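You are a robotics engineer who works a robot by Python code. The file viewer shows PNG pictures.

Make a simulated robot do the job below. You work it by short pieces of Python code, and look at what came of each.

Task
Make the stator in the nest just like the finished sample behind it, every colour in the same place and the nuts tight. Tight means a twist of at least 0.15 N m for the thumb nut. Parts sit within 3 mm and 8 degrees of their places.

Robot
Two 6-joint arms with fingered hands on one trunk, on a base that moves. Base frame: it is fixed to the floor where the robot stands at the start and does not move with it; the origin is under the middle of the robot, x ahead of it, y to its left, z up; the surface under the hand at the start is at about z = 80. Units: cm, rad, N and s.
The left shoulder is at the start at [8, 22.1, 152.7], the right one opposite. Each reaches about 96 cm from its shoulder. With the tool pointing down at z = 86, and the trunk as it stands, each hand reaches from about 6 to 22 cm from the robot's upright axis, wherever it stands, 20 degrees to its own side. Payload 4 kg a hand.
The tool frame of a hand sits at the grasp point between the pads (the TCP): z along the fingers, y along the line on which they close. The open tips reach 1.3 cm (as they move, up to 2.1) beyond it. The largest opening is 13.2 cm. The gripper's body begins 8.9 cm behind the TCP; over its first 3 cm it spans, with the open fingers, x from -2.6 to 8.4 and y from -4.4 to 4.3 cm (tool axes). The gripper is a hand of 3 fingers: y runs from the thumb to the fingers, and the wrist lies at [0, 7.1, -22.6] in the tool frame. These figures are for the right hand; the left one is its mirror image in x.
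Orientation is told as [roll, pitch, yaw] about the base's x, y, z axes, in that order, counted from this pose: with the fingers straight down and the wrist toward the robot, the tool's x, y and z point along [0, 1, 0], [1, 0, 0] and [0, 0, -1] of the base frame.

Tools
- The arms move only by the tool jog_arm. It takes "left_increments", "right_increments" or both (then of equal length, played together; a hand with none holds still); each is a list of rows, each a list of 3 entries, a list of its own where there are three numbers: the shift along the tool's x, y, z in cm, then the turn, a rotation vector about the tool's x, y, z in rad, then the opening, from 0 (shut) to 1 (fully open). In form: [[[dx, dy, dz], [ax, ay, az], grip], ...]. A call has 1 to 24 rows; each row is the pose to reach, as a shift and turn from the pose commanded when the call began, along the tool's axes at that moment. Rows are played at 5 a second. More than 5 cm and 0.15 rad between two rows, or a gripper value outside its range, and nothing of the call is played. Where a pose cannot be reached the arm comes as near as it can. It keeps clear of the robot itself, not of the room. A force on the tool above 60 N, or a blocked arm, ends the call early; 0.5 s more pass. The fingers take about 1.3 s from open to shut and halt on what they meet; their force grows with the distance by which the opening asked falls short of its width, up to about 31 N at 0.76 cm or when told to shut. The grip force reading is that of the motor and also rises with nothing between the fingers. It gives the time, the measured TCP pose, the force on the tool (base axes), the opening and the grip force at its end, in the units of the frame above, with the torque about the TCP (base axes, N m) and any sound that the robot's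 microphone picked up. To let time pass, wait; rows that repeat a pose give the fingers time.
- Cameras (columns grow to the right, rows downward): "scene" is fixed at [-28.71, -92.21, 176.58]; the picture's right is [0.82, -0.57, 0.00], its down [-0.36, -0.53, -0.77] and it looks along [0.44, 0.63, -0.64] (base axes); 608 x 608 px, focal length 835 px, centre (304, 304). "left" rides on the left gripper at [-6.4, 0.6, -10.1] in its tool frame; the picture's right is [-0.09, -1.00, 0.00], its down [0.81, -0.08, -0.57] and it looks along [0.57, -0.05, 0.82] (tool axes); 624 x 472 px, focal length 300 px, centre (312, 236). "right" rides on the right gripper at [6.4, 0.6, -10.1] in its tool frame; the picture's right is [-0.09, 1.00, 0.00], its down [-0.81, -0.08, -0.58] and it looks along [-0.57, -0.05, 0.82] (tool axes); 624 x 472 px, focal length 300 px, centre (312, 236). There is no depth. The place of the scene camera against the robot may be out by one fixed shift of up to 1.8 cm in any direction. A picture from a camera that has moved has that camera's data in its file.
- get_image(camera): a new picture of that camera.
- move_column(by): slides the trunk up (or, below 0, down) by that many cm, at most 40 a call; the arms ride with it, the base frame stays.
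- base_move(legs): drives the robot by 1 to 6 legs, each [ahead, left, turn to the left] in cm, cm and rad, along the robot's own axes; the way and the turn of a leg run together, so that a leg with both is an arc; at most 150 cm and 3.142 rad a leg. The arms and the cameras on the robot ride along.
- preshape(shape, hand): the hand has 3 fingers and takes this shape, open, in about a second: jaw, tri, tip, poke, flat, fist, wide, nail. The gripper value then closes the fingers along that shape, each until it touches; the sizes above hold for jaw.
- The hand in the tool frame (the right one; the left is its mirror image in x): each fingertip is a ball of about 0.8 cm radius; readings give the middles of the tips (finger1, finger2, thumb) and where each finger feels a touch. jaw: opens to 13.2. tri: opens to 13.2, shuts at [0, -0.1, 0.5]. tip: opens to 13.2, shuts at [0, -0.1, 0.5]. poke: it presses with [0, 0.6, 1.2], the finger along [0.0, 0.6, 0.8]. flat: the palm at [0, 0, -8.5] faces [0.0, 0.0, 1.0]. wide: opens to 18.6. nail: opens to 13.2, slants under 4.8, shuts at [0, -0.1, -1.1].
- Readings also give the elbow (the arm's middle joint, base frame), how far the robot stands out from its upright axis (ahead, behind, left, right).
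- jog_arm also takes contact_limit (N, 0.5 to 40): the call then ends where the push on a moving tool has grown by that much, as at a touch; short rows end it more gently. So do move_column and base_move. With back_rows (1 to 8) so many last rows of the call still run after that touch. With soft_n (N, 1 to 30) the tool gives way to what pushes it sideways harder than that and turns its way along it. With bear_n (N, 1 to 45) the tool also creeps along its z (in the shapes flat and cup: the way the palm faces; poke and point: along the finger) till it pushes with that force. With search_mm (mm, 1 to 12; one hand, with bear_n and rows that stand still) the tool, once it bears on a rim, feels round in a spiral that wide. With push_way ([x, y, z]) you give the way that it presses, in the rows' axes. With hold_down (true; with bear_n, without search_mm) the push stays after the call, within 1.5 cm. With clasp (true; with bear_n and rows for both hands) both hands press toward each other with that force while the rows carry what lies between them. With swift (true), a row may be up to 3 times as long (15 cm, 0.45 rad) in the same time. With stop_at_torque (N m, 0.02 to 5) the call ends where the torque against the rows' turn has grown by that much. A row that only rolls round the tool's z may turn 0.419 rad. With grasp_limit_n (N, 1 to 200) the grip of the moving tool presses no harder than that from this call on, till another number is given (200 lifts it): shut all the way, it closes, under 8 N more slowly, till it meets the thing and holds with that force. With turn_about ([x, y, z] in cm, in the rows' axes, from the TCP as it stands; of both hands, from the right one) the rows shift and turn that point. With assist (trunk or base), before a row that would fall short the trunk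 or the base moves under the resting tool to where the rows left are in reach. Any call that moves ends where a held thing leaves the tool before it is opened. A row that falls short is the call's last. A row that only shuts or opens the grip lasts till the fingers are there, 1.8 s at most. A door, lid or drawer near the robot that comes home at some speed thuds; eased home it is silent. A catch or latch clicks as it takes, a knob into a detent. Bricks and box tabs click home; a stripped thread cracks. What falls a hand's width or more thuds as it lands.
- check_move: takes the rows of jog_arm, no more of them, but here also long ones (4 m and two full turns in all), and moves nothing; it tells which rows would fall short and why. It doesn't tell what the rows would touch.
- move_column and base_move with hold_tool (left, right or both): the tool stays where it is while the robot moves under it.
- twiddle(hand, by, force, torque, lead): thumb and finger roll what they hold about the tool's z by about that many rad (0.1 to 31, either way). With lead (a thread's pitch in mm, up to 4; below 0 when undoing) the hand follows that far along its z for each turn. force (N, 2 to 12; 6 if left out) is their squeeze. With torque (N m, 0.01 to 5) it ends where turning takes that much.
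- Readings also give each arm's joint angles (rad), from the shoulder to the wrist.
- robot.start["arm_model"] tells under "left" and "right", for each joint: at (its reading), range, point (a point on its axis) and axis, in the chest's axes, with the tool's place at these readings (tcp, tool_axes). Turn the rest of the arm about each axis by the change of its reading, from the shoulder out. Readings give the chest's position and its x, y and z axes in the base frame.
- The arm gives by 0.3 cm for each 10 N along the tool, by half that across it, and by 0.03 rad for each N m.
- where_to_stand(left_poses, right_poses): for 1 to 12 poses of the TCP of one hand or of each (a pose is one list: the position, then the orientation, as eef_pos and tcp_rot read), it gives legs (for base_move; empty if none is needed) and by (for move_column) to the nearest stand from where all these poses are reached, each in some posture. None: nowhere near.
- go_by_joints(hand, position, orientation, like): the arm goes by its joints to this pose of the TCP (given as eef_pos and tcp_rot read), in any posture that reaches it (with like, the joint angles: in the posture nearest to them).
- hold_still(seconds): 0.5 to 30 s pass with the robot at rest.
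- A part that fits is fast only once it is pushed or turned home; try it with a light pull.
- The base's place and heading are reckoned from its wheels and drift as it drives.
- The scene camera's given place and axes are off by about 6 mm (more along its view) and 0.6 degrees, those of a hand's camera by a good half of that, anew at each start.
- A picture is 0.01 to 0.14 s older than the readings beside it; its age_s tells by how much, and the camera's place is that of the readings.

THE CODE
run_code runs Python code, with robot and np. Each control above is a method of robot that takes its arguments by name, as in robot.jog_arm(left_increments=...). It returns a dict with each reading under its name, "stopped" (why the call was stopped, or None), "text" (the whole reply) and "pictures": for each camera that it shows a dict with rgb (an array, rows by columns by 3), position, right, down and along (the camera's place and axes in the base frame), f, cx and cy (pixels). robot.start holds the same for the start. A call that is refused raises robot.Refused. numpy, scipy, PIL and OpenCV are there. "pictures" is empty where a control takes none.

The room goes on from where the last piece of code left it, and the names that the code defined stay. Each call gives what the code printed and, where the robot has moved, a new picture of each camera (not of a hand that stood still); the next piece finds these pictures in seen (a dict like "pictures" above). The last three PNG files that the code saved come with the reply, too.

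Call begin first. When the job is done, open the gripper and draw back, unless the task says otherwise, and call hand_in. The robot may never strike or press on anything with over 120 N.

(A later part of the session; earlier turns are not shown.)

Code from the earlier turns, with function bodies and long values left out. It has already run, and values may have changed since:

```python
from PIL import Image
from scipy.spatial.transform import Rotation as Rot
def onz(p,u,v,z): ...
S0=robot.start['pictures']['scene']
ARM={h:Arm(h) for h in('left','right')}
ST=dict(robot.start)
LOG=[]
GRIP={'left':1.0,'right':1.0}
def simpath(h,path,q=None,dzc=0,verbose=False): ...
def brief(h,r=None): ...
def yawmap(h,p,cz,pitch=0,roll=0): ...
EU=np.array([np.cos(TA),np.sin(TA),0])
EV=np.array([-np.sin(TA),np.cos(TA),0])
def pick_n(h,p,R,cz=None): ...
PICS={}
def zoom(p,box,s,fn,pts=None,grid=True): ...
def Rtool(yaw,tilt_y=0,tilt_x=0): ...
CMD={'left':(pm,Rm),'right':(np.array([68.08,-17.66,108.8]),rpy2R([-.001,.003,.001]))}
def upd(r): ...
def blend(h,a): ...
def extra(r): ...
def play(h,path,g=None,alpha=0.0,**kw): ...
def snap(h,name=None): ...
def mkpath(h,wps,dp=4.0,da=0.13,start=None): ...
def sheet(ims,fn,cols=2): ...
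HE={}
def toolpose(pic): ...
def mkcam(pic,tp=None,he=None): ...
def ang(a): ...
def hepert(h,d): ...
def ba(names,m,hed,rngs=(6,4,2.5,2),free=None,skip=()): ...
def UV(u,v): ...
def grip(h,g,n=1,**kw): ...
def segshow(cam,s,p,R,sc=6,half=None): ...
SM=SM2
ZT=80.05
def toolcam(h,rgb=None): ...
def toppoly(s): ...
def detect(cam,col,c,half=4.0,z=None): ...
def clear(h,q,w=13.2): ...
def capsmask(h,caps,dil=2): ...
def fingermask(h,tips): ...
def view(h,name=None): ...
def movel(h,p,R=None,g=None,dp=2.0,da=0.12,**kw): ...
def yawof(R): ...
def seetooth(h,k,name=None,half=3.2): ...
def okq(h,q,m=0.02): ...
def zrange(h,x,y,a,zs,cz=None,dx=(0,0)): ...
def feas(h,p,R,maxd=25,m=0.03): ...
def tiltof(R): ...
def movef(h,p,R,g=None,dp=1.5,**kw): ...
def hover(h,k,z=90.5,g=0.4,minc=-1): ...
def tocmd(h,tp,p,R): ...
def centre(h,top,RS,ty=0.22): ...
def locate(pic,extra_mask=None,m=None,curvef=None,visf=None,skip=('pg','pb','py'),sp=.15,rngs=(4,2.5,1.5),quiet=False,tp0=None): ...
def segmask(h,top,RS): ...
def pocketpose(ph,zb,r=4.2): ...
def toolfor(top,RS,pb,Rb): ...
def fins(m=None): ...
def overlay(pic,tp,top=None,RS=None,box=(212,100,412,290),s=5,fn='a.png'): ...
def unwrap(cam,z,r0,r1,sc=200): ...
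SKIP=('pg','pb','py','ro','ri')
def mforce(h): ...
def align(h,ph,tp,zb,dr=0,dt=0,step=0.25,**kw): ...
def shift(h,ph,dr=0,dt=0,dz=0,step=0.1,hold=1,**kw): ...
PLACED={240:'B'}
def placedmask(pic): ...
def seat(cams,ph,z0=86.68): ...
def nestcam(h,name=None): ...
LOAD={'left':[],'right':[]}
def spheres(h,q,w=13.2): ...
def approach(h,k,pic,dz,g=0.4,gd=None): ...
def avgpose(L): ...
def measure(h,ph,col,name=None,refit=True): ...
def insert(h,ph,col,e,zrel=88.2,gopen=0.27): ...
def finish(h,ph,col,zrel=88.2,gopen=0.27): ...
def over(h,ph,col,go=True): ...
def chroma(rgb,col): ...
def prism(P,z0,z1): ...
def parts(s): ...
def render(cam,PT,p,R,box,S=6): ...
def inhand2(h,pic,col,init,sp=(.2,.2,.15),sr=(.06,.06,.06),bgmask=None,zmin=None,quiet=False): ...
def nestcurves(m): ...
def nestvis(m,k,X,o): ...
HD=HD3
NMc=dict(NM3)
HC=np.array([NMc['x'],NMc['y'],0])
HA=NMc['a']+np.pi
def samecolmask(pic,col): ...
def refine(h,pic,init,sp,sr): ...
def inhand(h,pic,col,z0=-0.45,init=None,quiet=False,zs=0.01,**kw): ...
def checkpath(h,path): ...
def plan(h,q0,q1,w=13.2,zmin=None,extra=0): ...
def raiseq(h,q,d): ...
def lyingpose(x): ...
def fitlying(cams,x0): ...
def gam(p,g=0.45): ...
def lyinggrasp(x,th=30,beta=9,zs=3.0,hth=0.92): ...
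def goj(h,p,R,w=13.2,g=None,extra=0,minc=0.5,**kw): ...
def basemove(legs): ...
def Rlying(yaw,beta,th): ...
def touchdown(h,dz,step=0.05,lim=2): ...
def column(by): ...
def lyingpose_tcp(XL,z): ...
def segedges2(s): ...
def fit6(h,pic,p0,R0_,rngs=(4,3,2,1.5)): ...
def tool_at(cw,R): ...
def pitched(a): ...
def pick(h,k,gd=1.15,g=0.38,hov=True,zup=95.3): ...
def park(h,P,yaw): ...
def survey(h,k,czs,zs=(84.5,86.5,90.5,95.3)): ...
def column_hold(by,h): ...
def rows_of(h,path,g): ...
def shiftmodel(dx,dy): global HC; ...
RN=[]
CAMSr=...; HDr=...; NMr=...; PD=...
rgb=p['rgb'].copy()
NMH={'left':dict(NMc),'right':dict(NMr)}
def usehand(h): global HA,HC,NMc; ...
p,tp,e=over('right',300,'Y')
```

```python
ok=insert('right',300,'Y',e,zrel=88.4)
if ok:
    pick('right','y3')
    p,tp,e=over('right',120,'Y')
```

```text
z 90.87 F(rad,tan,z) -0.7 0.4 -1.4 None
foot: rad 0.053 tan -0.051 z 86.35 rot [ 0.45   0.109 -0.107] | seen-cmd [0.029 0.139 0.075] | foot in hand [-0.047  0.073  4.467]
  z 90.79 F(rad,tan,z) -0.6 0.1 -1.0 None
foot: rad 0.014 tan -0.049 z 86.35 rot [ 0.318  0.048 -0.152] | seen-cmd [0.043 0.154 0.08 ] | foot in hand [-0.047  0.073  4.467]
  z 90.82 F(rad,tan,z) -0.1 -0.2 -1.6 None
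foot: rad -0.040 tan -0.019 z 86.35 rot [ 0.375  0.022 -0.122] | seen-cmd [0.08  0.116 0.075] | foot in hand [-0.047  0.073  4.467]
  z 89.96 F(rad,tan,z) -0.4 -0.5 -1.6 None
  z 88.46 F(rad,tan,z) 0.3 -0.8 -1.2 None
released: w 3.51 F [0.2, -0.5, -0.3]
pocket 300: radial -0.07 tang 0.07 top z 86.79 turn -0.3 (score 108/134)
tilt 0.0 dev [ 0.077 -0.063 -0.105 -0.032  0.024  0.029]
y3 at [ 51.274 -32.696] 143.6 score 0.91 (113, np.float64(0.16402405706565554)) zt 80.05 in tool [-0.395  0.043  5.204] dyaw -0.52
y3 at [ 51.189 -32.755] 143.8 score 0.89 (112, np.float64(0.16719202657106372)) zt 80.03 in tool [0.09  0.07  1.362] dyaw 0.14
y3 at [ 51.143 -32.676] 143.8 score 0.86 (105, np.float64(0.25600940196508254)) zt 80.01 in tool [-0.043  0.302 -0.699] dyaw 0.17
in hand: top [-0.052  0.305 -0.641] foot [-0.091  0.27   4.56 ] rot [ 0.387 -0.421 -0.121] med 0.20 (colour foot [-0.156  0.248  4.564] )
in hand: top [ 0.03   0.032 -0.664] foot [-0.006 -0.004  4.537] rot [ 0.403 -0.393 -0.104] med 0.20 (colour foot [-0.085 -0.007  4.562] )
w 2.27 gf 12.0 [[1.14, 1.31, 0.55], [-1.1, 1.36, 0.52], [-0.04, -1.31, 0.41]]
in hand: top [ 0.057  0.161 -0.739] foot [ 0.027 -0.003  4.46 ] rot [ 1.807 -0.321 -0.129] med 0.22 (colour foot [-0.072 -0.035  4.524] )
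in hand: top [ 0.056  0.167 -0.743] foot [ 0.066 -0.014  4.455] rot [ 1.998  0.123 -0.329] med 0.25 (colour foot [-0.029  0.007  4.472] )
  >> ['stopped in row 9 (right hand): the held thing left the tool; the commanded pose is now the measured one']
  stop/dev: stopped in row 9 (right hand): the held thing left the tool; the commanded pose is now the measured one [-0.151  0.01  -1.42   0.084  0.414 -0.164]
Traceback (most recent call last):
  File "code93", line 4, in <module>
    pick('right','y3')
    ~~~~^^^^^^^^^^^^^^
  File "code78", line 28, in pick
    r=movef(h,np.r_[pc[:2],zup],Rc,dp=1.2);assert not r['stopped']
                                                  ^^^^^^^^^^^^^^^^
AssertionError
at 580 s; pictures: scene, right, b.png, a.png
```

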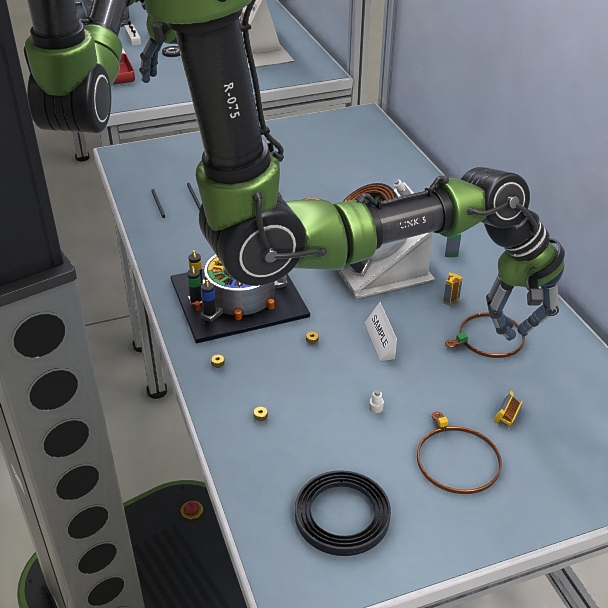

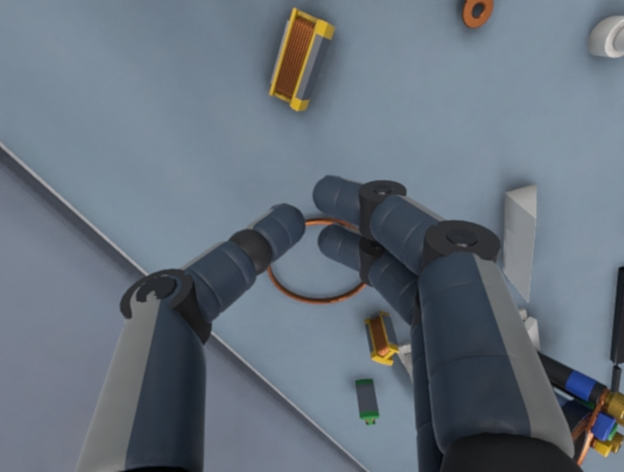

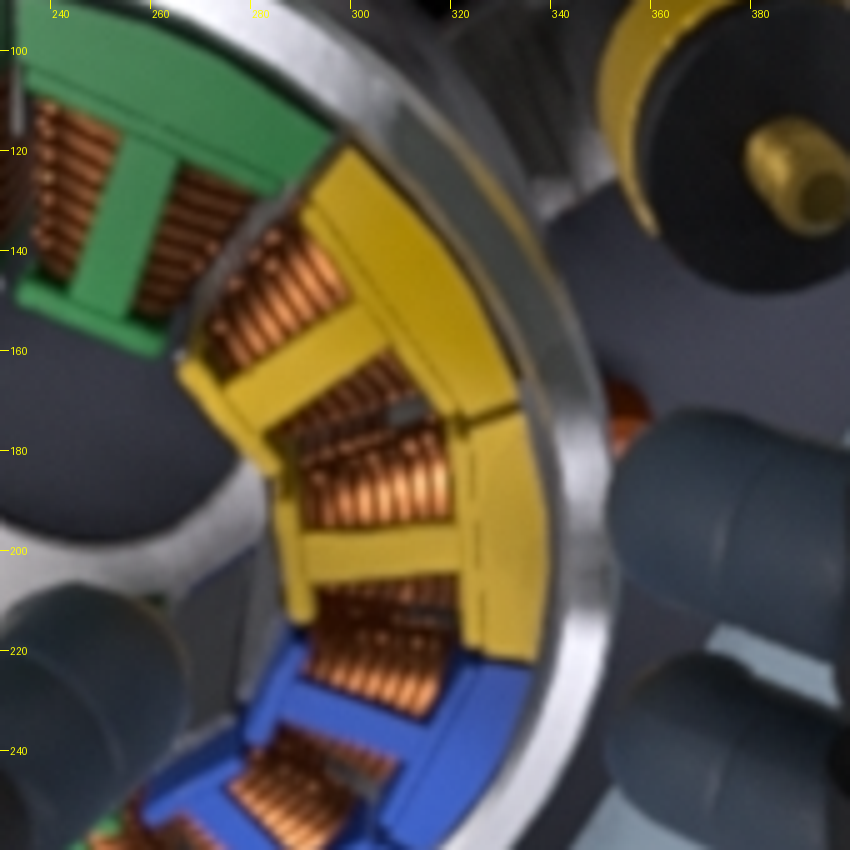

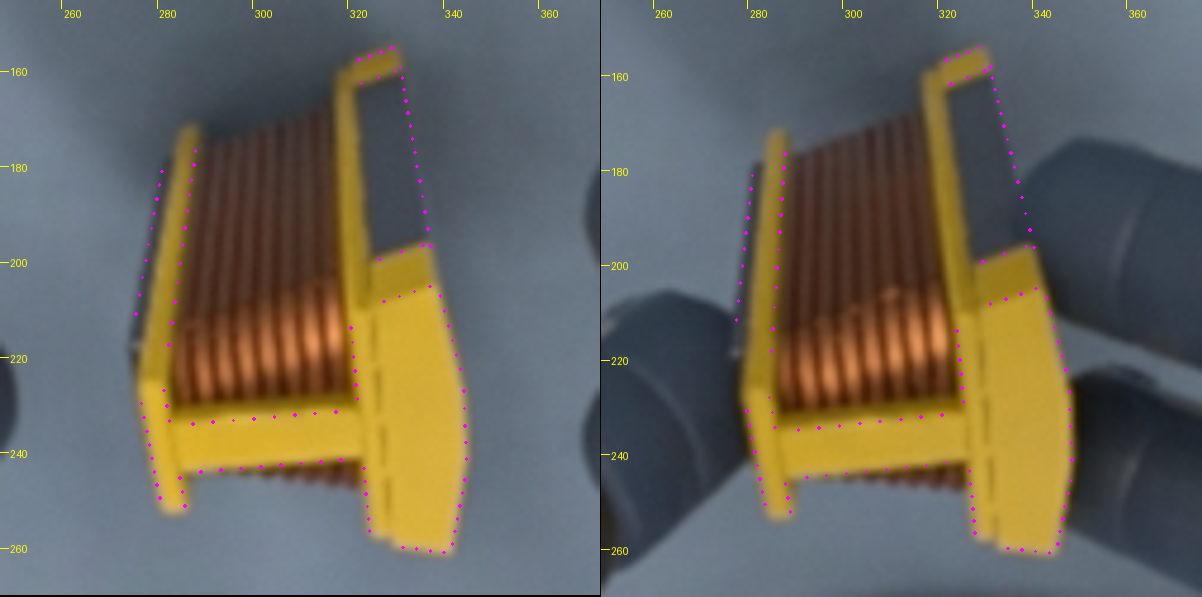

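```python
LOAD['right']=[]
idx=[i for i,l in enumerate(LOG) if l.get('stopped') and 'left the tool' in l['stopped']]
for i,h_ in zip(idx,('left','right')):
    for l in LOG[i-3:i+1]:
        print(l['t'],l[h_+'_eef_pos'],np.round(np.degrees(l[h_+'_tcp_rot']),1),'w',l[h_+'_grip_width'],'gf',l[h_+'_grip_force'],'F',l[h_+'_wrist_force'],l[h_+'_fingertips'],l.get(h_+'_touch'),l[h_+'_joint angles'],l['chest position'][2])
    print()
r=upd(robot.hold_still(seconds=0.5));print(extra(r),ST['right_grip_width'])
```

```text
252.0 [29.68, 35.67, 84.88] [-0.1  0.   2.7] w 4.99 gf 0.0 F [1.2, 0.3, -0.1] [[-1.21, 3.32, 0.58], [1.22, 3.34, 0.59], [-0.03, -3.43, 0.4]] None [0.452, -0.105, 0.0, 1.395, -0.272, -1.93, -0.417] 158.29
253.8 [29.68, 35.68, 84.83] [-0.1  0.   2.7] w 2.31 gf 11.5 F [1.2, 0.2, -0.4] [[-1.18, 1.87, 0.49], [1.18, 1.93, 0.49], [0.01, -1.96, 0.42]] [[-1.04, 1.26, 0.46], [0.99, 1.34, 0.55], [0.01, -1.22, 0.37]] [0.452, -0.105, 0.0, 1.393, -0.272, -1.929, -0.417] 158.29
254.9 [29.86, 35.41, 86.14] [-0.1  0.   2.7] w 2.27 gf 11.8 F [0.4, -0.4, -1.5] [[-1.18, 1.87, 0.49], [1.18, 1.93, 0.49], [0.01, -1.96, 0.42]] [[-1.07, 1.32, 0.48], [0.98, 1.34, 0.51], [0.03, -1.24, 0.42]] [0.449, -0.117, 0.0, 1.447, -0.276, -1.967, -0.424] 158.29
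256.6 [29.96, 35.75, 95.75] [  6.2 -13.3  -2.8] w 0.27 gf 0.0 F [0.9, 0.1, -0.6] [[-1.18, 0.96, 0.49], [1.19, 0.83, 0.52], [0.0, -1.11, 0.42]] None [0.442, -0.333, 0.0, 1.941, -0.314, -1.97, -0.51] 158.29

573.8 [51.1, -32.76, 84.53] [  0.   -0.1 143.6] w 5.03 gf 0.1 F [-0.1, -0.3, -0.1] [[1.21, 3.3, 0.54], [-1.21, 3.29, 0.49], [0.06, -3.39, 0.34]] None [0.159, 0.082, 0.0, 1.18, -0.48, -0.677, -2.384] 158.25
576.1 [51.12, -32.76, 84.51] [  0.   -0.1 143.6] w 2.27 gf 12.0 F [0.0, 0.1, -0.1] [[1.19, 1.81, 0.5], [-1.27, 1.9, 0.5], [0.0, -1.9, 0.42]] [[1.14, 1.31, 0.55], [-1.1, 1.36, 0.52], [-0.04, -1.31, 0.41]] [0.159, 0.082, 0.0, 1.178, -0.482, -0.677, -2.384] 158.25
577.3 [51.28, -32.65, 85.84] [  0.   -0.1 143.6] w 2.26 gf 12.0 F [-0.2, 0.2, -1.4] [[1.19, 1.81, 0.5], [-1.27, 1.9, 0.5], [0.0, -1.9, 0.42]] [[1.13, 1.27, 0.57], [-1.07, 1.36, 0.51], [0.02, -1.24, 0.3]] [0.157, 0.066, 0.0, 1.241, -0.457, -0.719, -2.414] 158.25
579.6 [51.07, -32.71, 93.88] [  0.1  -0.2 143.6] w 0.41 gf 0.1 F [0.7, 0.2, 0.3] [[1.23, 1.03, 0.51], [-1.2, 1.03, 0.48], [-0.04, -0.99, 0.43]] None [0.162, 0.007, 0.0, 1.548, -0.363, -0.946, -2.555] 158.25

[] 0.0
at 580 s; pictures: scene, right
```

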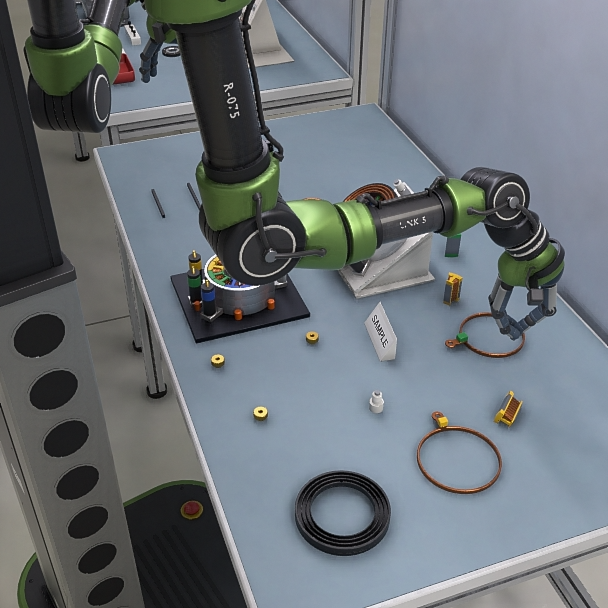

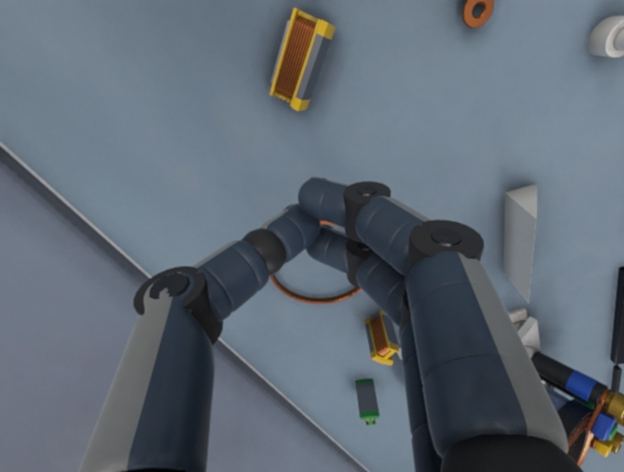

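```python
grip('right',0.6)
p,cam=view('right','yf0');zoom(p,(245,0,365,120),8,'a.png')
for uv in[(317,36),(334,27),(301,110),(296,8),(271,92)]: print(uv,onz(cam,*uv,82.6),onz(cam,*uv,81.35),onz(cam,*uv,80.05))
```

```text
(317, 36) [ 46.59  -37.128  82.6  ] [ 46.595 -37.089  81.35 ] [ 46.6   -37.048  80.05 ]
(334, 27) [ 45.554 -36.795  82.6  ] [ 45.499 -36.736  81.35 ] [ 45.441 -36.675  80.05 ]
(301, 110) [ 50.138 -34.714  82.6  ] [ 50.349 -34.534  81.35 ] [ 50.569 -34.347  80.05 ]
(296, 8) [ 46.609 -38.927  82.6  ] [ 46.615 -38.992  81.35 ] [ 46.621 -39.06   80.05 ]
(271, 92) [ 50.845 -36.836  82.6  ] [ 51.097 -36.779  81.35 ] [ 51.359 -36.721  80.05 ]
at 581 s; pictures: scene, right, a.png
```

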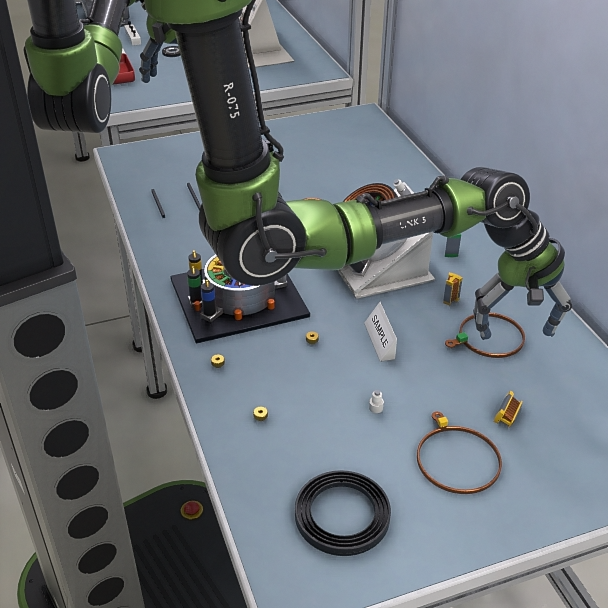

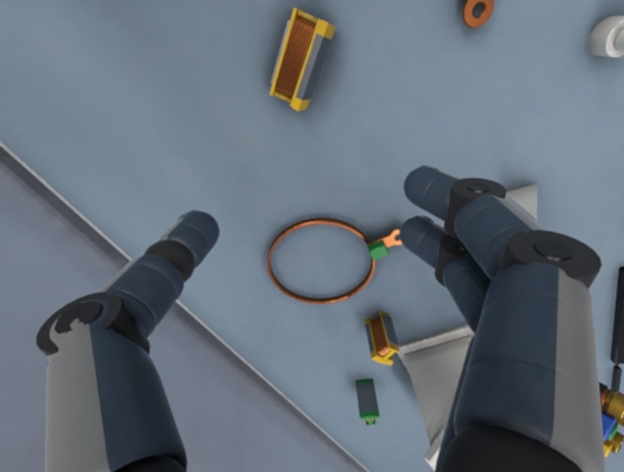

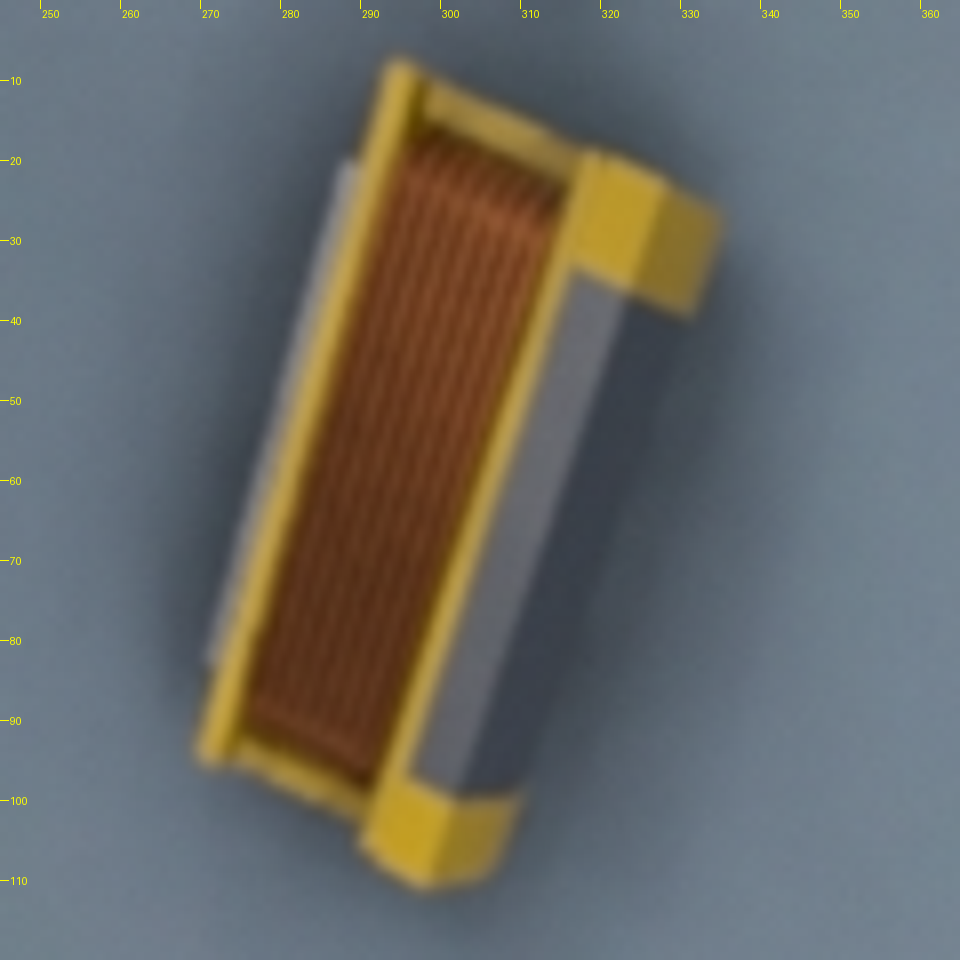

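```python
c_=mkcam(PICS['r0']);print('sign',[onz(c_,u,v,ZT).round(1) for u,v in[(65,125),(47,14)]],[onz(S0,u,v,ZT).round(1) for u,v in[(380,360),(395,358),(364,322)]],onz(S0,380,303,85))
A=onz(cam,328.5,23,82.58);B=onz(cam,298,111,82.58);a0=np.arctan2(*(A-B)[1::-1]);print(A,B,np.linalg.norm(A-B),np.degrees(a0))
cen=(A+B)/2-ang(a0-np.pi/2)*0.78
XL=fitlying([cam],[cen[0],cen[1],a0,.262,ZT+1.0])
r=upd(robot.preshape(shape='nail',hand='right'));GRIP['right']=1.0;grip('right',0.30)
def lyingpose_tcp(XL,z,sg=1):
    hd=XL[2];out=ang(hd-np.pi/2)
    return np.array([XL[0],XL[1],z])+sg*0.5*ang(hd)-0.14*out,Rtool(np.degrees(hd)-90)
P,R=lyingpose_tcp(XL,84.5);goj('right',P+[0,0,2],R,w=4);movel('right',P,R,alpha=.3)
p,cam=view('right');XL=fitlying([cam],XL);im0=segshow(gam(cam,.7),SM,*lyingpose(XL))
P,R=lyingpose_tcp(XL,80.7);pc,Rc=tocmd('right',toolpose(p),P,R)
movel('right',np.r_[pc[:2],84],Rc);movel('right',pc,Rc,dp=0.5,contact_limit=3)
r=touchdown('right',1.3,0.06,lim=2.5)
p,cam=view('right');XL2=fitlying([cam],XL);print(lyingpose_tcp(XL2,0)[0],toolpose(p)[0])
sheet([im0,zoom(gam(p,.7),(235,160,405,340),3.4,None)],'a.png')
```

```text
sign [array([ 41.7, -17.2,  80. ]), array([45.6, -7.9, 80. ])] [array([ 39.6, -16.1,  80. ]), array([ 42. , -17.2,  80.1]), array([43.4, -6.9, 80. ])] [45.02  -8.947 85.   ]
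[ 45.672 -37.156  82.58 ] [ 50.337 -34.799  82.58 ] 5.226366619163537 -153.19385812431454
[ 48.374 -36.699] [-152.908   14.189] 81.05559852797666 0.08615076298028343
[ 48.373 -36.691] [-153.066   14.631] 81.02760331071721 0.21571408852503737
  >> ["stopped in row 19 (right hand): the force on the tool changed by as much as was asked; the commanded pose now lies on the row's line, as far along as the tool got"]
  stop/dev: stopped in row 19 (right hand): the force on the tool changed by as much as was asked; the commanded pose now lies on the row's line, as far along as the tool got [ 0.083 -0.213  0.45   0.005  0.077 -0.019]
tcp [ 48.12 -37.33  79.86] F [0.6, 0.3, 1.4] tips z [np.float64(80.93), np.float64(81.01), np.float64(81.05)] touch [None, None, [-0.23, -2.76, -0.07]] [None, None, np.float64(79.93)] tips [[1.23, 2.76, -1.07], [-1.17, 2.73, -1.16], [-0.01, -2.75, -1.18]]
[ 48.308 -36.744] [-153.127   14.935] 81.04064474386264 0.24932513744882503
[ 47.925 -37.094   0.   ] [ 48.11  -37.259  79.915]
at 593 s; pictures: scene, right, a.png
```

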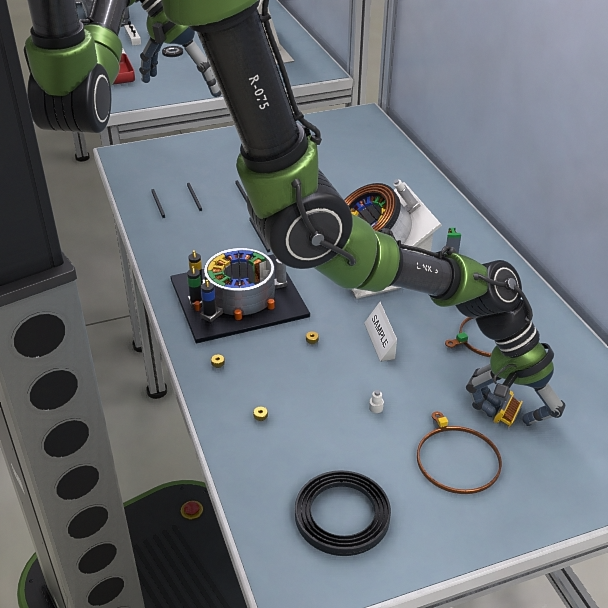

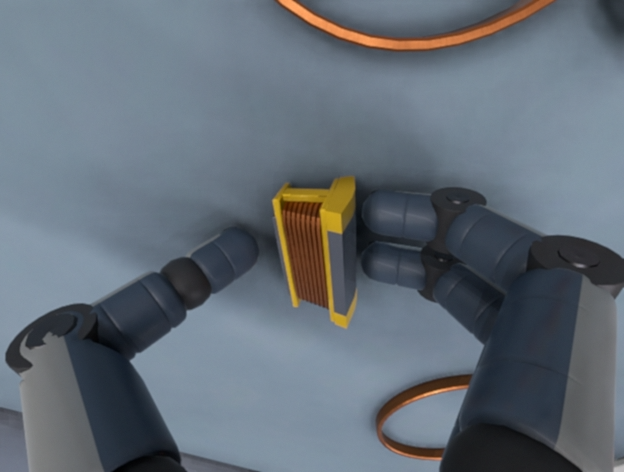

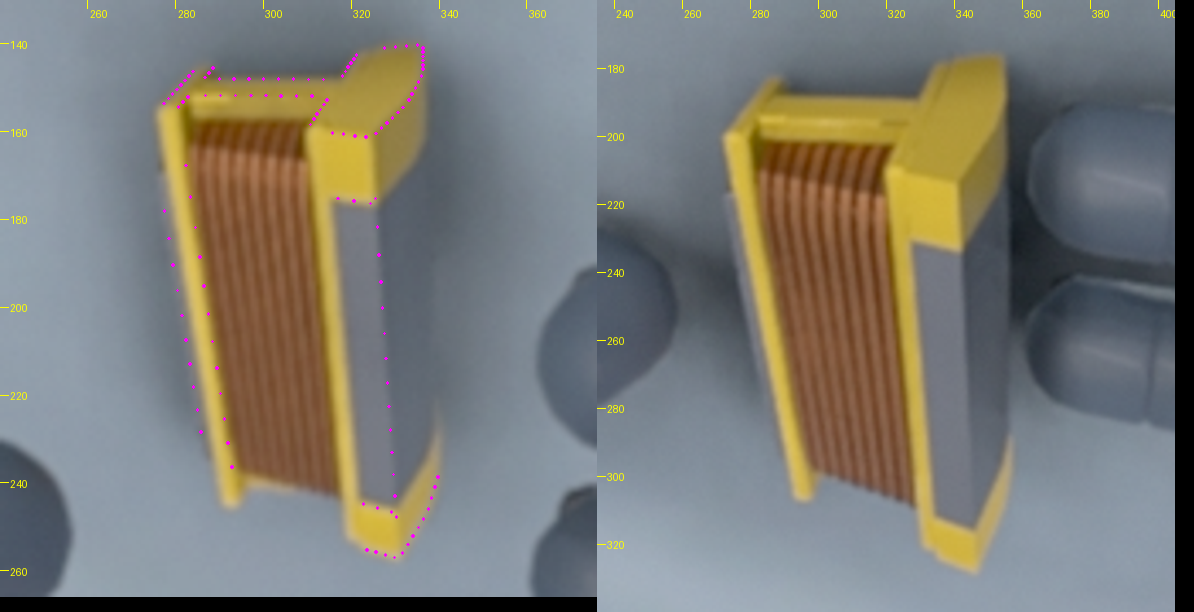

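```python
pc,Rc=CMD['right'];movel('right',pc+Rc[:,1]*0.18+[0,0,0.2])
r=touchdown('right',0.6,0.05,lim=2.5)
r=grip('right',0.0,n=2,grasp_limit_n=10,bear_n=2);blend('right',0.5);brief('right');print(r.get('right_touch'))
p,cam=view('right','yf1');pw,Rw=lyingpose(XL2);tp=toolpose(p);LIE=(tp[1].T@(pw-tp[0]),tp[1].T@Rw)
def liecheck(h,name=None):
    global LIE
    p,cam=view(h,name);p_,R_,med=fit6(h,p,*LIE);LIE=(p_,R_);print('t',ST['t'],'centre',p_+R_[:,2]*2.6,'roll %.1f'%np.degrees(np.arctan2(-R_[2,0],R_[1,0])),'axis',R_[:,2],'med %.2f'%med,'Fz',ST[h+'_wrist_force'][2])
    return segshow(gam(toolcam(h,p['rgb']),.7),SM,p_,R_)
liecheck('right')
r=movel('right',CMD['right'][0]+[0,0,0.8],dp=0.1);liecheck('right')
r=play('right',[CMD['right']]*15);liecheck('right').save('a.png');print(r.get('right_touch'),mforce('right'))
```

```text
>> ["stopped in row 7 (right hand): the force on the tool changed by as much as was asked; the commanded pose now lies on the row's line, as far along as the tool got"]
  stop/dev: stopped in row 7 (right hand): the force on the tool changed by as much as was asked; the commanded pose now lies on the row's line, as far along as the tool got [ 0.011  0.139  0.42   0.    -0.    -0.   ]
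tcp [ 48.05 -37.03  79.88] F [0.4, 0.3, 0.0] tips z [np.float64(80.95), np.float64(81.03), np.float64(81.18)] touch None [] tips [[1.23, 2.76, -1.07], [-1.17, 2.73, -1.16], [-0.08, -2.75, -1.29]]
right t 597.6 pos [48.03, -37.05, 79.74] rpy [  0.2   0.  116.8] F [0.4, 0.8, 0.5] M [0.03, 0.0, 0.0] w 2.6 gf 10.8 stop None
[[1.2, 1.54, -1.11], [-1.25, 1.48, -1.06], [0.01, -1.4, -1.53]]
t 597.6 centre [-0.443  0.111 -1.241] roll 13.0 axis [1.    0.002 0.009] med 0.18 Fz 0.5
t 599.7 centre [-0.412  0.112 -1.216] roll 11.7 axis [ 1.     0.004 -0.014] med 0.20 Fz -1.3
t 602.8 centre [-0.422  0.083 -1.163] roll 14.0 axis [ 1.     0.004 -0.005] med 0.19 Fz -1.4
[[1.16, 1.47, -1.11], [-1.12, 1.41, -1.11], [-0.1, -1.4, -1.39]] [ 0.01  0.06 -1.28]
at 603 s; pictures: scene, right, a.png
```

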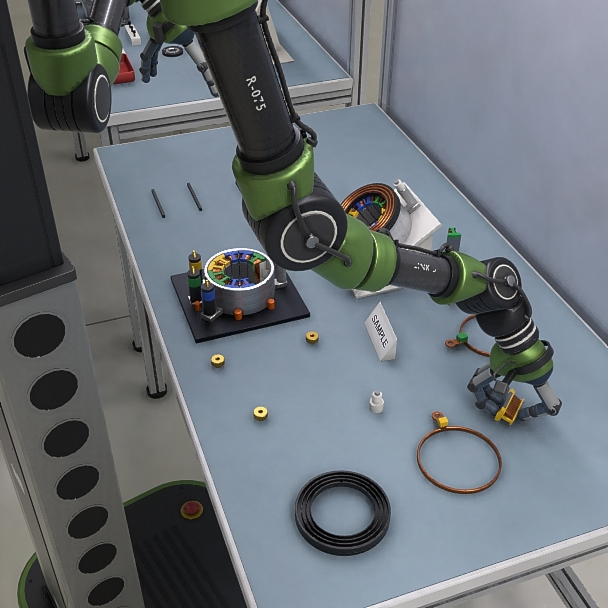

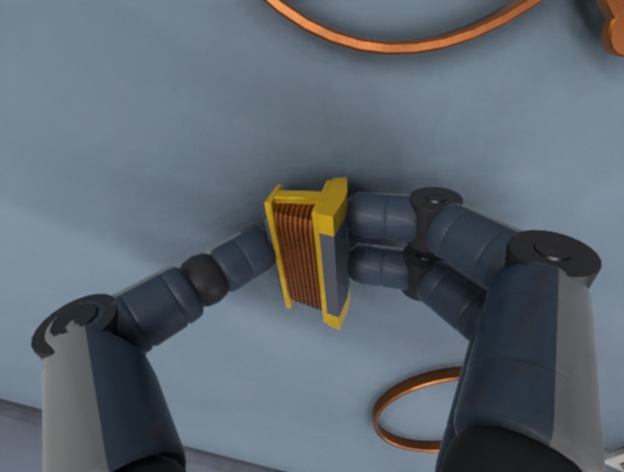

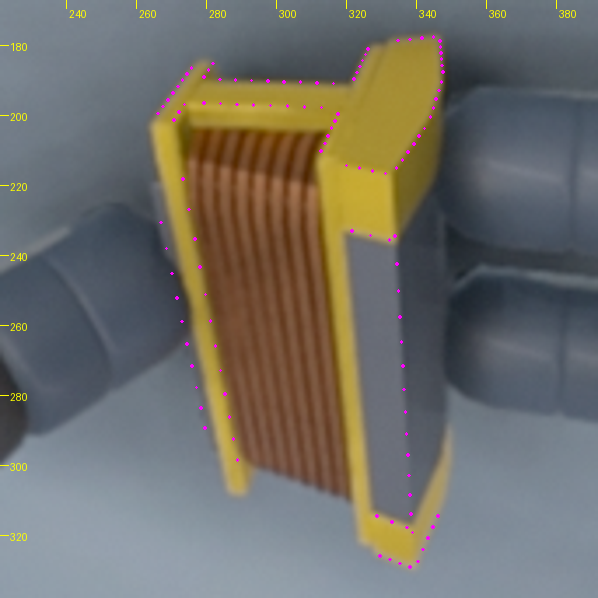

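```python
import inspect
p=snap('scene');Image.fromarray(p['rgb']).resize((1216,1216),Image.BICUBIC).save('a.png')
Image.fromarray(PICS['samp1']['rgb']).resize((1248,944),Image.BICUBIC).save('b.png')
```

```text
at 603 s; pictures: a.png, b.png
```

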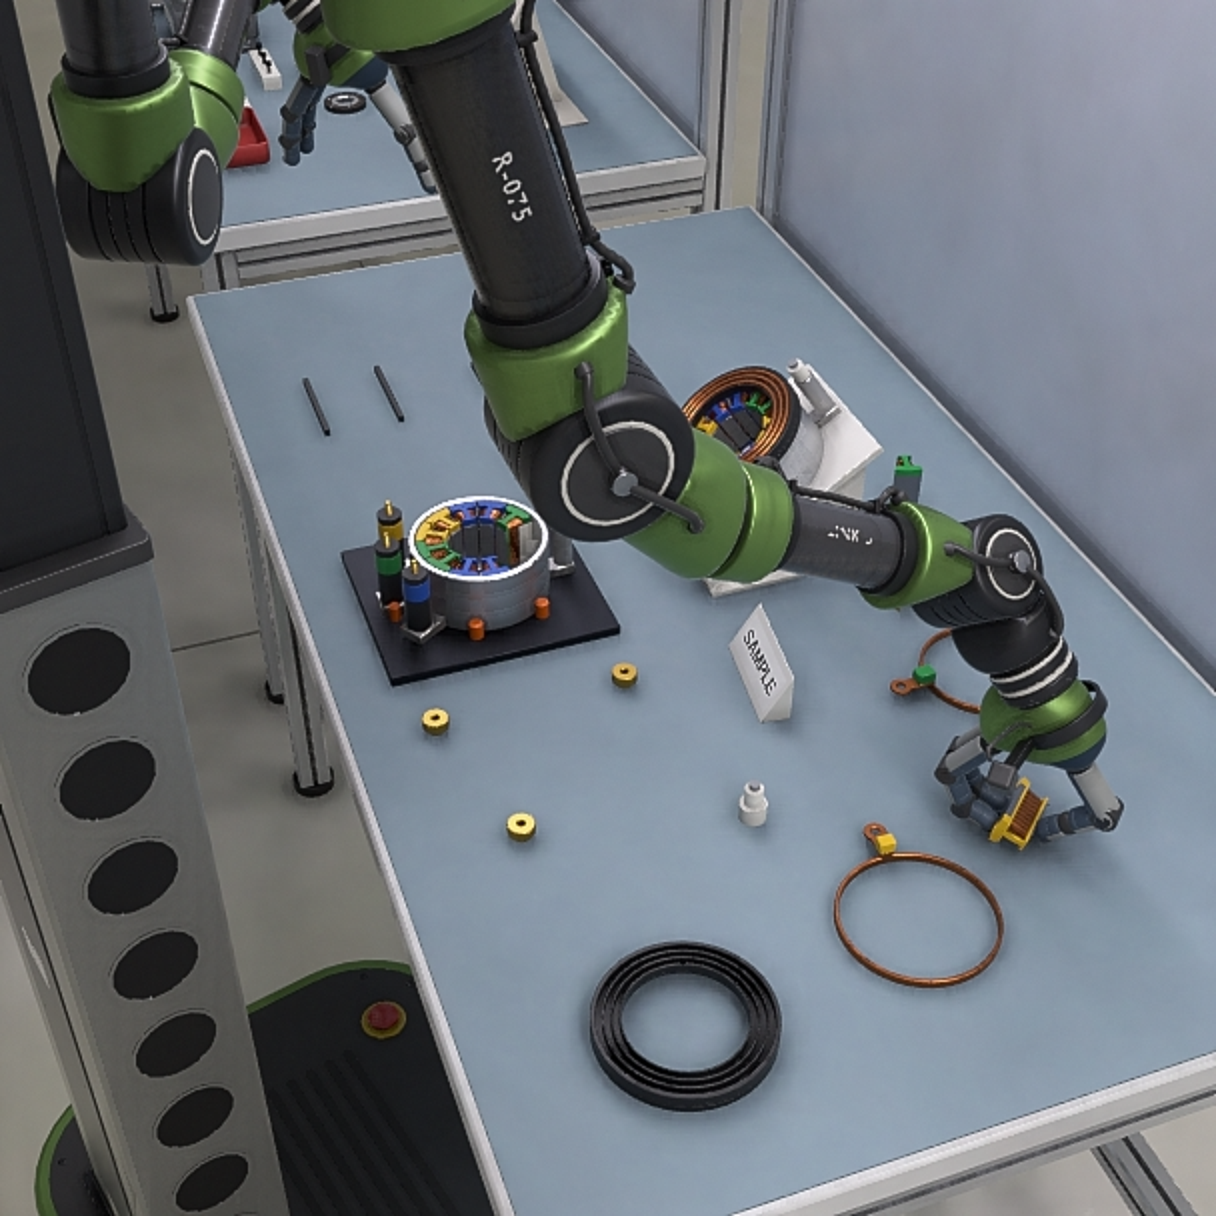

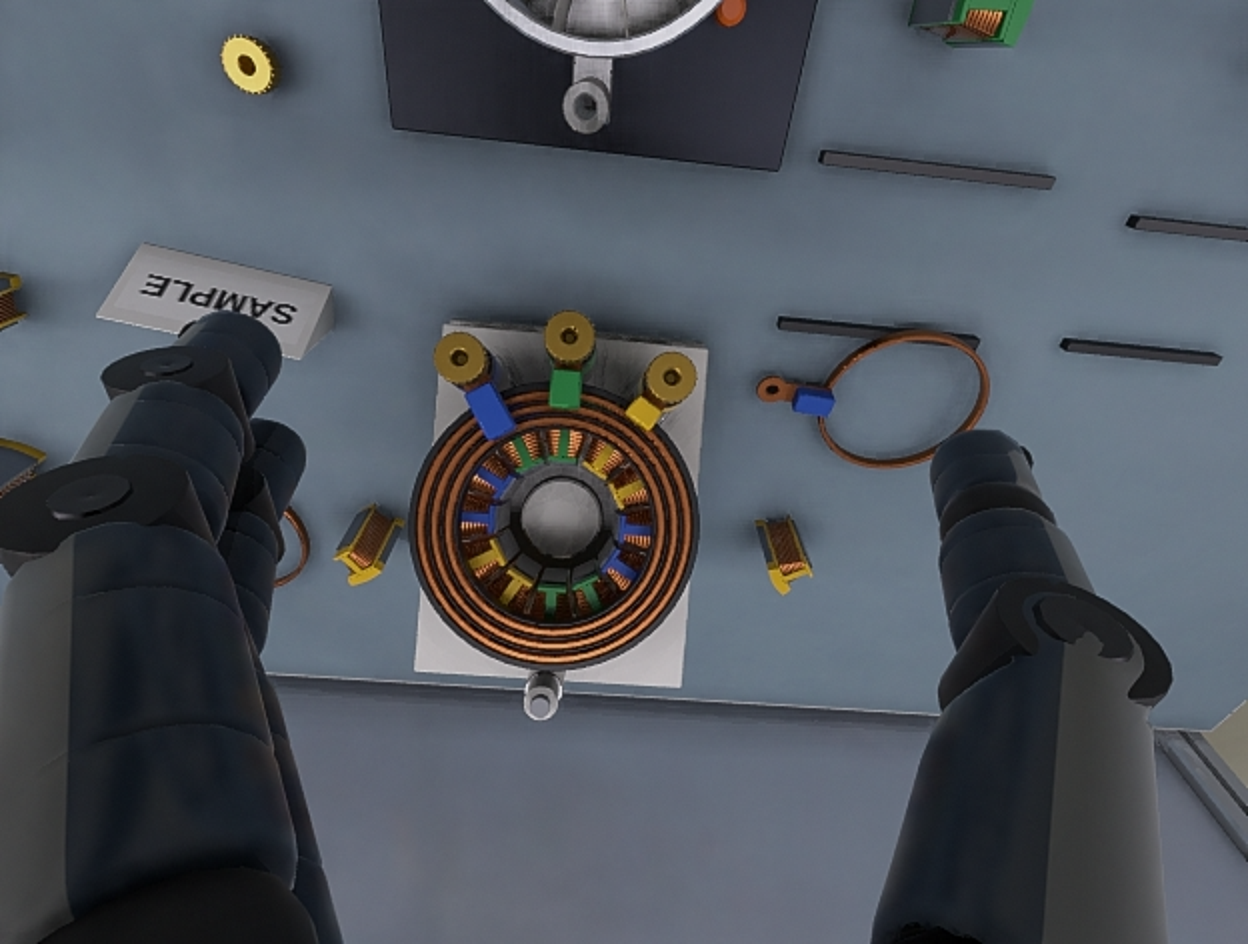

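```python
h='right'
P0=CMD[h][0].copy();print(P0,yawof(CMD[h][1]))
print(yawmap(h,P0,158.3))
wps=[(P0,Rtool(a)) for a in np.linspace(116.8,-104.5,23)[1:]]
path=mkpath(h,wps,2,0.14);print(len(path),simpath(h,path)[:2],checkpath(h,path))
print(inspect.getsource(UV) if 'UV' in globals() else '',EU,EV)
Rp_=Rtool(-104.5)@Rot.from_euler('y',88,degrees=True).as_matrix();print(Rp_)
Rp_=Rtool(-104.5)@Rot.from_euler('y',-88,degrees=True).as_matrix();print(Rp_)
print(pitched(88))
```

```text
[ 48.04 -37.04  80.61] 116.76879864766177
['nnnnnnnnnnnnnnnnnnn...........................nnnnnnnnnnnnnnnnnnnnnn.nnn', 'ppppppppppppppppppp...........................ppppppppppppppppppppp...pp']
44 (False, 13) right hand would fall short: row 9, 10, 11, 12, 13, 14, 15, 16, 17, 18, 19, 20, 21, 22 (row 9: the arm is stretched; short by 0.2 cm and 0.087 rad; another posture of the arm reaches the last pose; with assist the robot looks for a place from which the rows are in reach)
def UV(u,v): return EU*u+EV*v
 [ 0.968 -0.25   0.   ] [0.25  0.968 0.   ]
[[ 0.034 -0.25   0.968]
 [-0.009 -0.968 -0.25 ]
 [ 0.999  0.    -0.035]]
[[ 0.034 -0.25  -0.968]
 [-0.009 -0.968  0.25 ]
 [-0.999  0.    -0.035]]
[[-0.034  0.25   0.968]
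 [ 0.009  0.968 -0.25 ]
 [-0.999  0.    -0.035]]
at 603 s; pictures: scene
```

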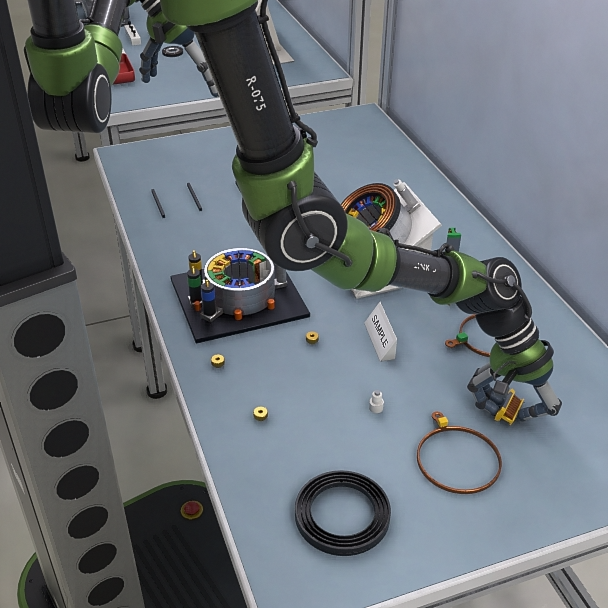

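```python
for cz in (158.3,156,154,152,150,148,146):
    ok,i,qs=simpath(h,path,dzc=cz-158.3)
    print(cz,yawmap(h,P0,cz)[0],ok,i, (np.round(np.min([q[4] for q in qs]),2),np.round(np.min([q[2] for q in qs]),2)) if qs else '')
print(ARM[h].rng)
```

```text
158.3 nnnnnnnnnnnnnnnnnnn...........................nnnnnnnnnnnnnnnnnnnnnn.nnn False 13 (np.float64(-1.32), np.float64(0.39))
156 nnnnnnnnnnnnnnnnnnnnnnnnn...............nnnnnnnnnnnnnnnnnnnnnnnnnnnn.nnn False 19 (np.float64(-1.54), np.float64(0.34))
154 nnnnnnnnnnnnnnnnnnnnnnnnnnnnnnnnnnnnnnnnnnnnnnnnnnnnnnnnnnnnnnnnnnnn.nnn True 44 (np.float64(-1.72), np.float64(0.46))
152 nnnnnnnnnnnnnnnnnnnnnnnnnnnnnnnnnnnnnnnnnnnnnnnnnnnnnnnnnnnnnnnnnnnn.nnn True 44 (np.float64(-1.85), np.float64(0.68))
150 nnnnnnnnnnnnnnnnnnnnnnnnnnnnnnnnnnnnnnnnnnnnnnnnnnnnnnnnnnnnnnnnnnnn.nnn True 44 (np.float64(-1.95), np.float64(0.82))
148 nnnnnnnnnnnnnnnnnnnnnnnnnnnnn.......nnnnnnnnnnnnnnnnnnnnnnnnnnnnnnnn.nnn False 23 (np.float64(-2.01), np.float64(0.96))
146 nnnnnnnnnnnnnnnnnnnnnnnnn...............nnnnnnnnnnnnnnnnnnnnnnnnnnn..nnn False 19 (np.float64(-1.99), np.float64(1.11))
[[-1.867  1.867]
 [-1.152  2.164]
 [ 0.035  2.566]
 [-2.862  2.862]
 [-2.007  2.007]
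 [-3.002  3.002]]
at 603 s; pictures: none, as the robot has not moved
```

```python
movel(h,CMD[h][0]+[0,0,0.8],dp=0.3)
column_hold(-5.8,h)
im0=liecheck(h)
P0=CMD[h][0].copy()
wps=[(P0,Rtool(a)) for a in np.linspace(116.8,-104.5,23)[1:]]
path=mkpath(h,wps,2,0.1);t=checkpath(h,path);print(t);assert t.startswith('every row')
r=play(h,path+[path[-1]],alpha=0.2);brief(h)
im1=liecheck(h);sheet([im0,im1],'a.png')
```

```text
[] None [0.01, -0.12, 152.65] [ 0.02  -0.2    0.08   0.051  0.026 -0.   ] [-0.004  0.122  0.06   0.045  0.198  0.016]
t 605.4 centre [-0.426  0.096 -1.167] roll 12.8 axis [ 1.     0.003 -0.013] med 0.19 Fz -1.1
every row is in reach
right t 615.3 pos [48.0, -37.15, 81.29] rpy [   0.1   -0.2 -104.5] F [-0.4, 0.6, -0.9] M [0.0, -0.01, 0.05] w 2.52 gf 10.2 stop None
t 615.3 centre [-0.427  0.107 -1.173] roll 12.7 axis [ 1.     0.001 -0.016] med 0.23 Fz -0.9
at 615 s; pictures: scene, right, left, a.png
```

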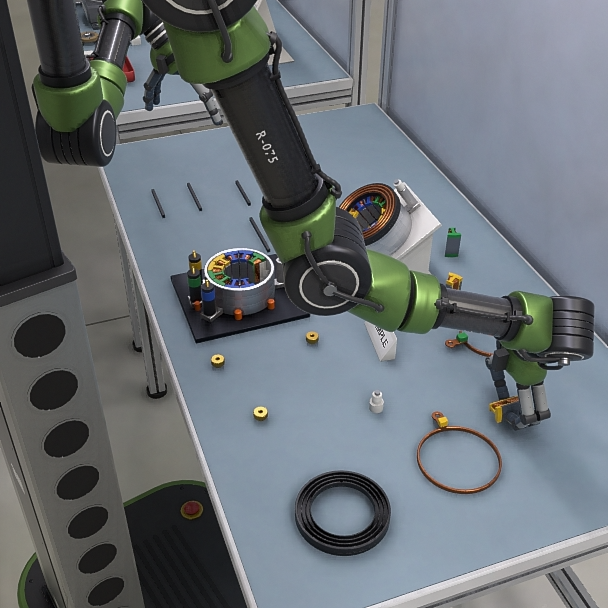

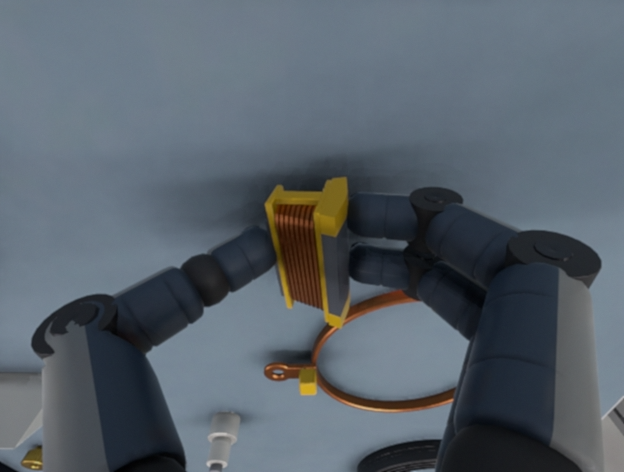

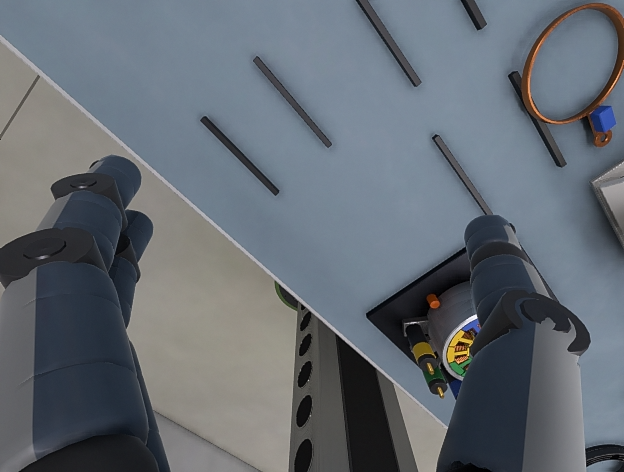

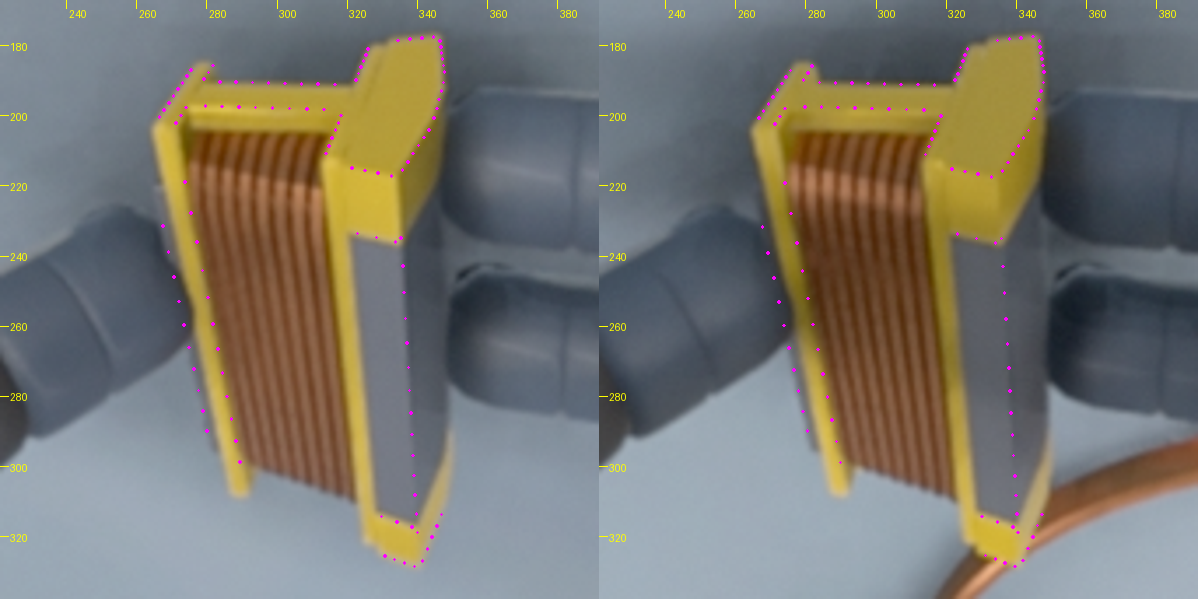

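```python
cen_t=LIE[0]+LIE[1][:,2]*2.6;print(cen_t)
def pitchedR(a): return Rtool(-104.5)@Rot.from_euler('y',a,degrees=True).as_matrix()
SD=UV(16,-20)
R0=Rtool(-104.5)
path=mkpath(h,[(np.r_[CMD[h][0][:2],85],R0),(np.array([31,-29,85.]),R0)],1.5);print(simpath(h,path)[:2],checkpath(h,path))
c0=list(ST['chest position'])
for cz in (152.6,150,148,146):
    ST['chest position']=[c0[0]-20,c0[1],cz]
    st=(np.array([11,-29,85.]),R0);q=pick_n(h,*st)
    wps=[tool_at(SD+[0,0,z],pitchedR(a)) for a,z in [(0,85.5),(20,85.5),(40,85.5),(60,85.3),(75,85),(89,84.6),(89,82.6)]]
    pp=mkpath(h,wps,1.5,0.1,start=st);ok,i,qs=simpath(h,pp,q)
    print(cz,ok,i,len(pp),np.round(qs[-1],2) if qs else '', 'min q3',min(q[2] for q in qs),'q5',min(q[4] for q in qs),max(q[4] for q in qs),'body',min(clear(h,q,3)['body'] for q in qs))
    if cz==148:
        for q in qs[::3]: print(np.round(q,2),{k:round(v,1) for k,v in clear(h,q,3).items()})
ST['chest position']=c0
```

```text
[-0.427  0.107 -1.173]
(True, 16) every row is in reach
152.6 False 14 39 [ 0.16 -0.55  1.89  0.15 -0.65  2.91] min q3 1.7664382612390768 q5 -1.5995694668124563 -0.650873463172586 body -1.2937382967173239
150 False 14 39 [ 0.16 -0.57  1.98  0.14 -0.72  2.93] min q3 1.8542955919897572 q5 -1.6565972323136693 -0.7187037087534056 body -1.712390878799491
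148 False 14 39 [ 0.16 -0.58  2.04  0.13 -0.77  2.94] min q3 1.9186432791231078 q5 -1.700440311995301 -0.771270706303552 body -1.9461480867422933
[ 0.55 -0.36  1.92  0.69 -1.7   1.4 ] {'table': np.float64(3.6), 'wall': np.float64(53.2), 'sample': np.float64(36.4), 'nest': np.float64(31.6), 'body': np.float64(1.7)}
[ 0.53 -0.42  1.96  0.7  -1.48  1.63] {'table': np.float64(3.5), 'wall': np.float64(54.1), 'sample': np.float64(35.6), 'nest': np.float64(31.0), 'body': np.float64(-0.4)}
[ 0.47 -0.49  2.    0.66 -1.24  1.89] {'table': np.float64(3.4), 'wall': np.float64(55.5), 'sample': np.float64(35.0), 'nest': np.float64(30.8), 'body': np.float64(-1.8)}
[ 0.37 -0.54  2.03  0.54 -1.    2.23] {'table': np.float64(3.2), 'wall': np.float64(57.2), 'sample': np.float64(34.8), 'nest': np.float64(30.3), 'body': np.float64(-1.5)}
[ 0.22 -0.58  2.04  0.26 -0.81  2.73] {'table': np.float64(3.1), 'wall': np.float64(58.2), 'sample': np.float64(34.7), 'nest': np.float64(29.5), 'body': np.float64(0.5)}
146 False 14 39 [ 0.16 -0.6   2.11  0.12 -0.82  2.95] min q3 1.9804187997063218 q5 -1.7444212944033084 -0.8244743497054989 body -2.1111388504165154
at 615 s; pictures: scene
```

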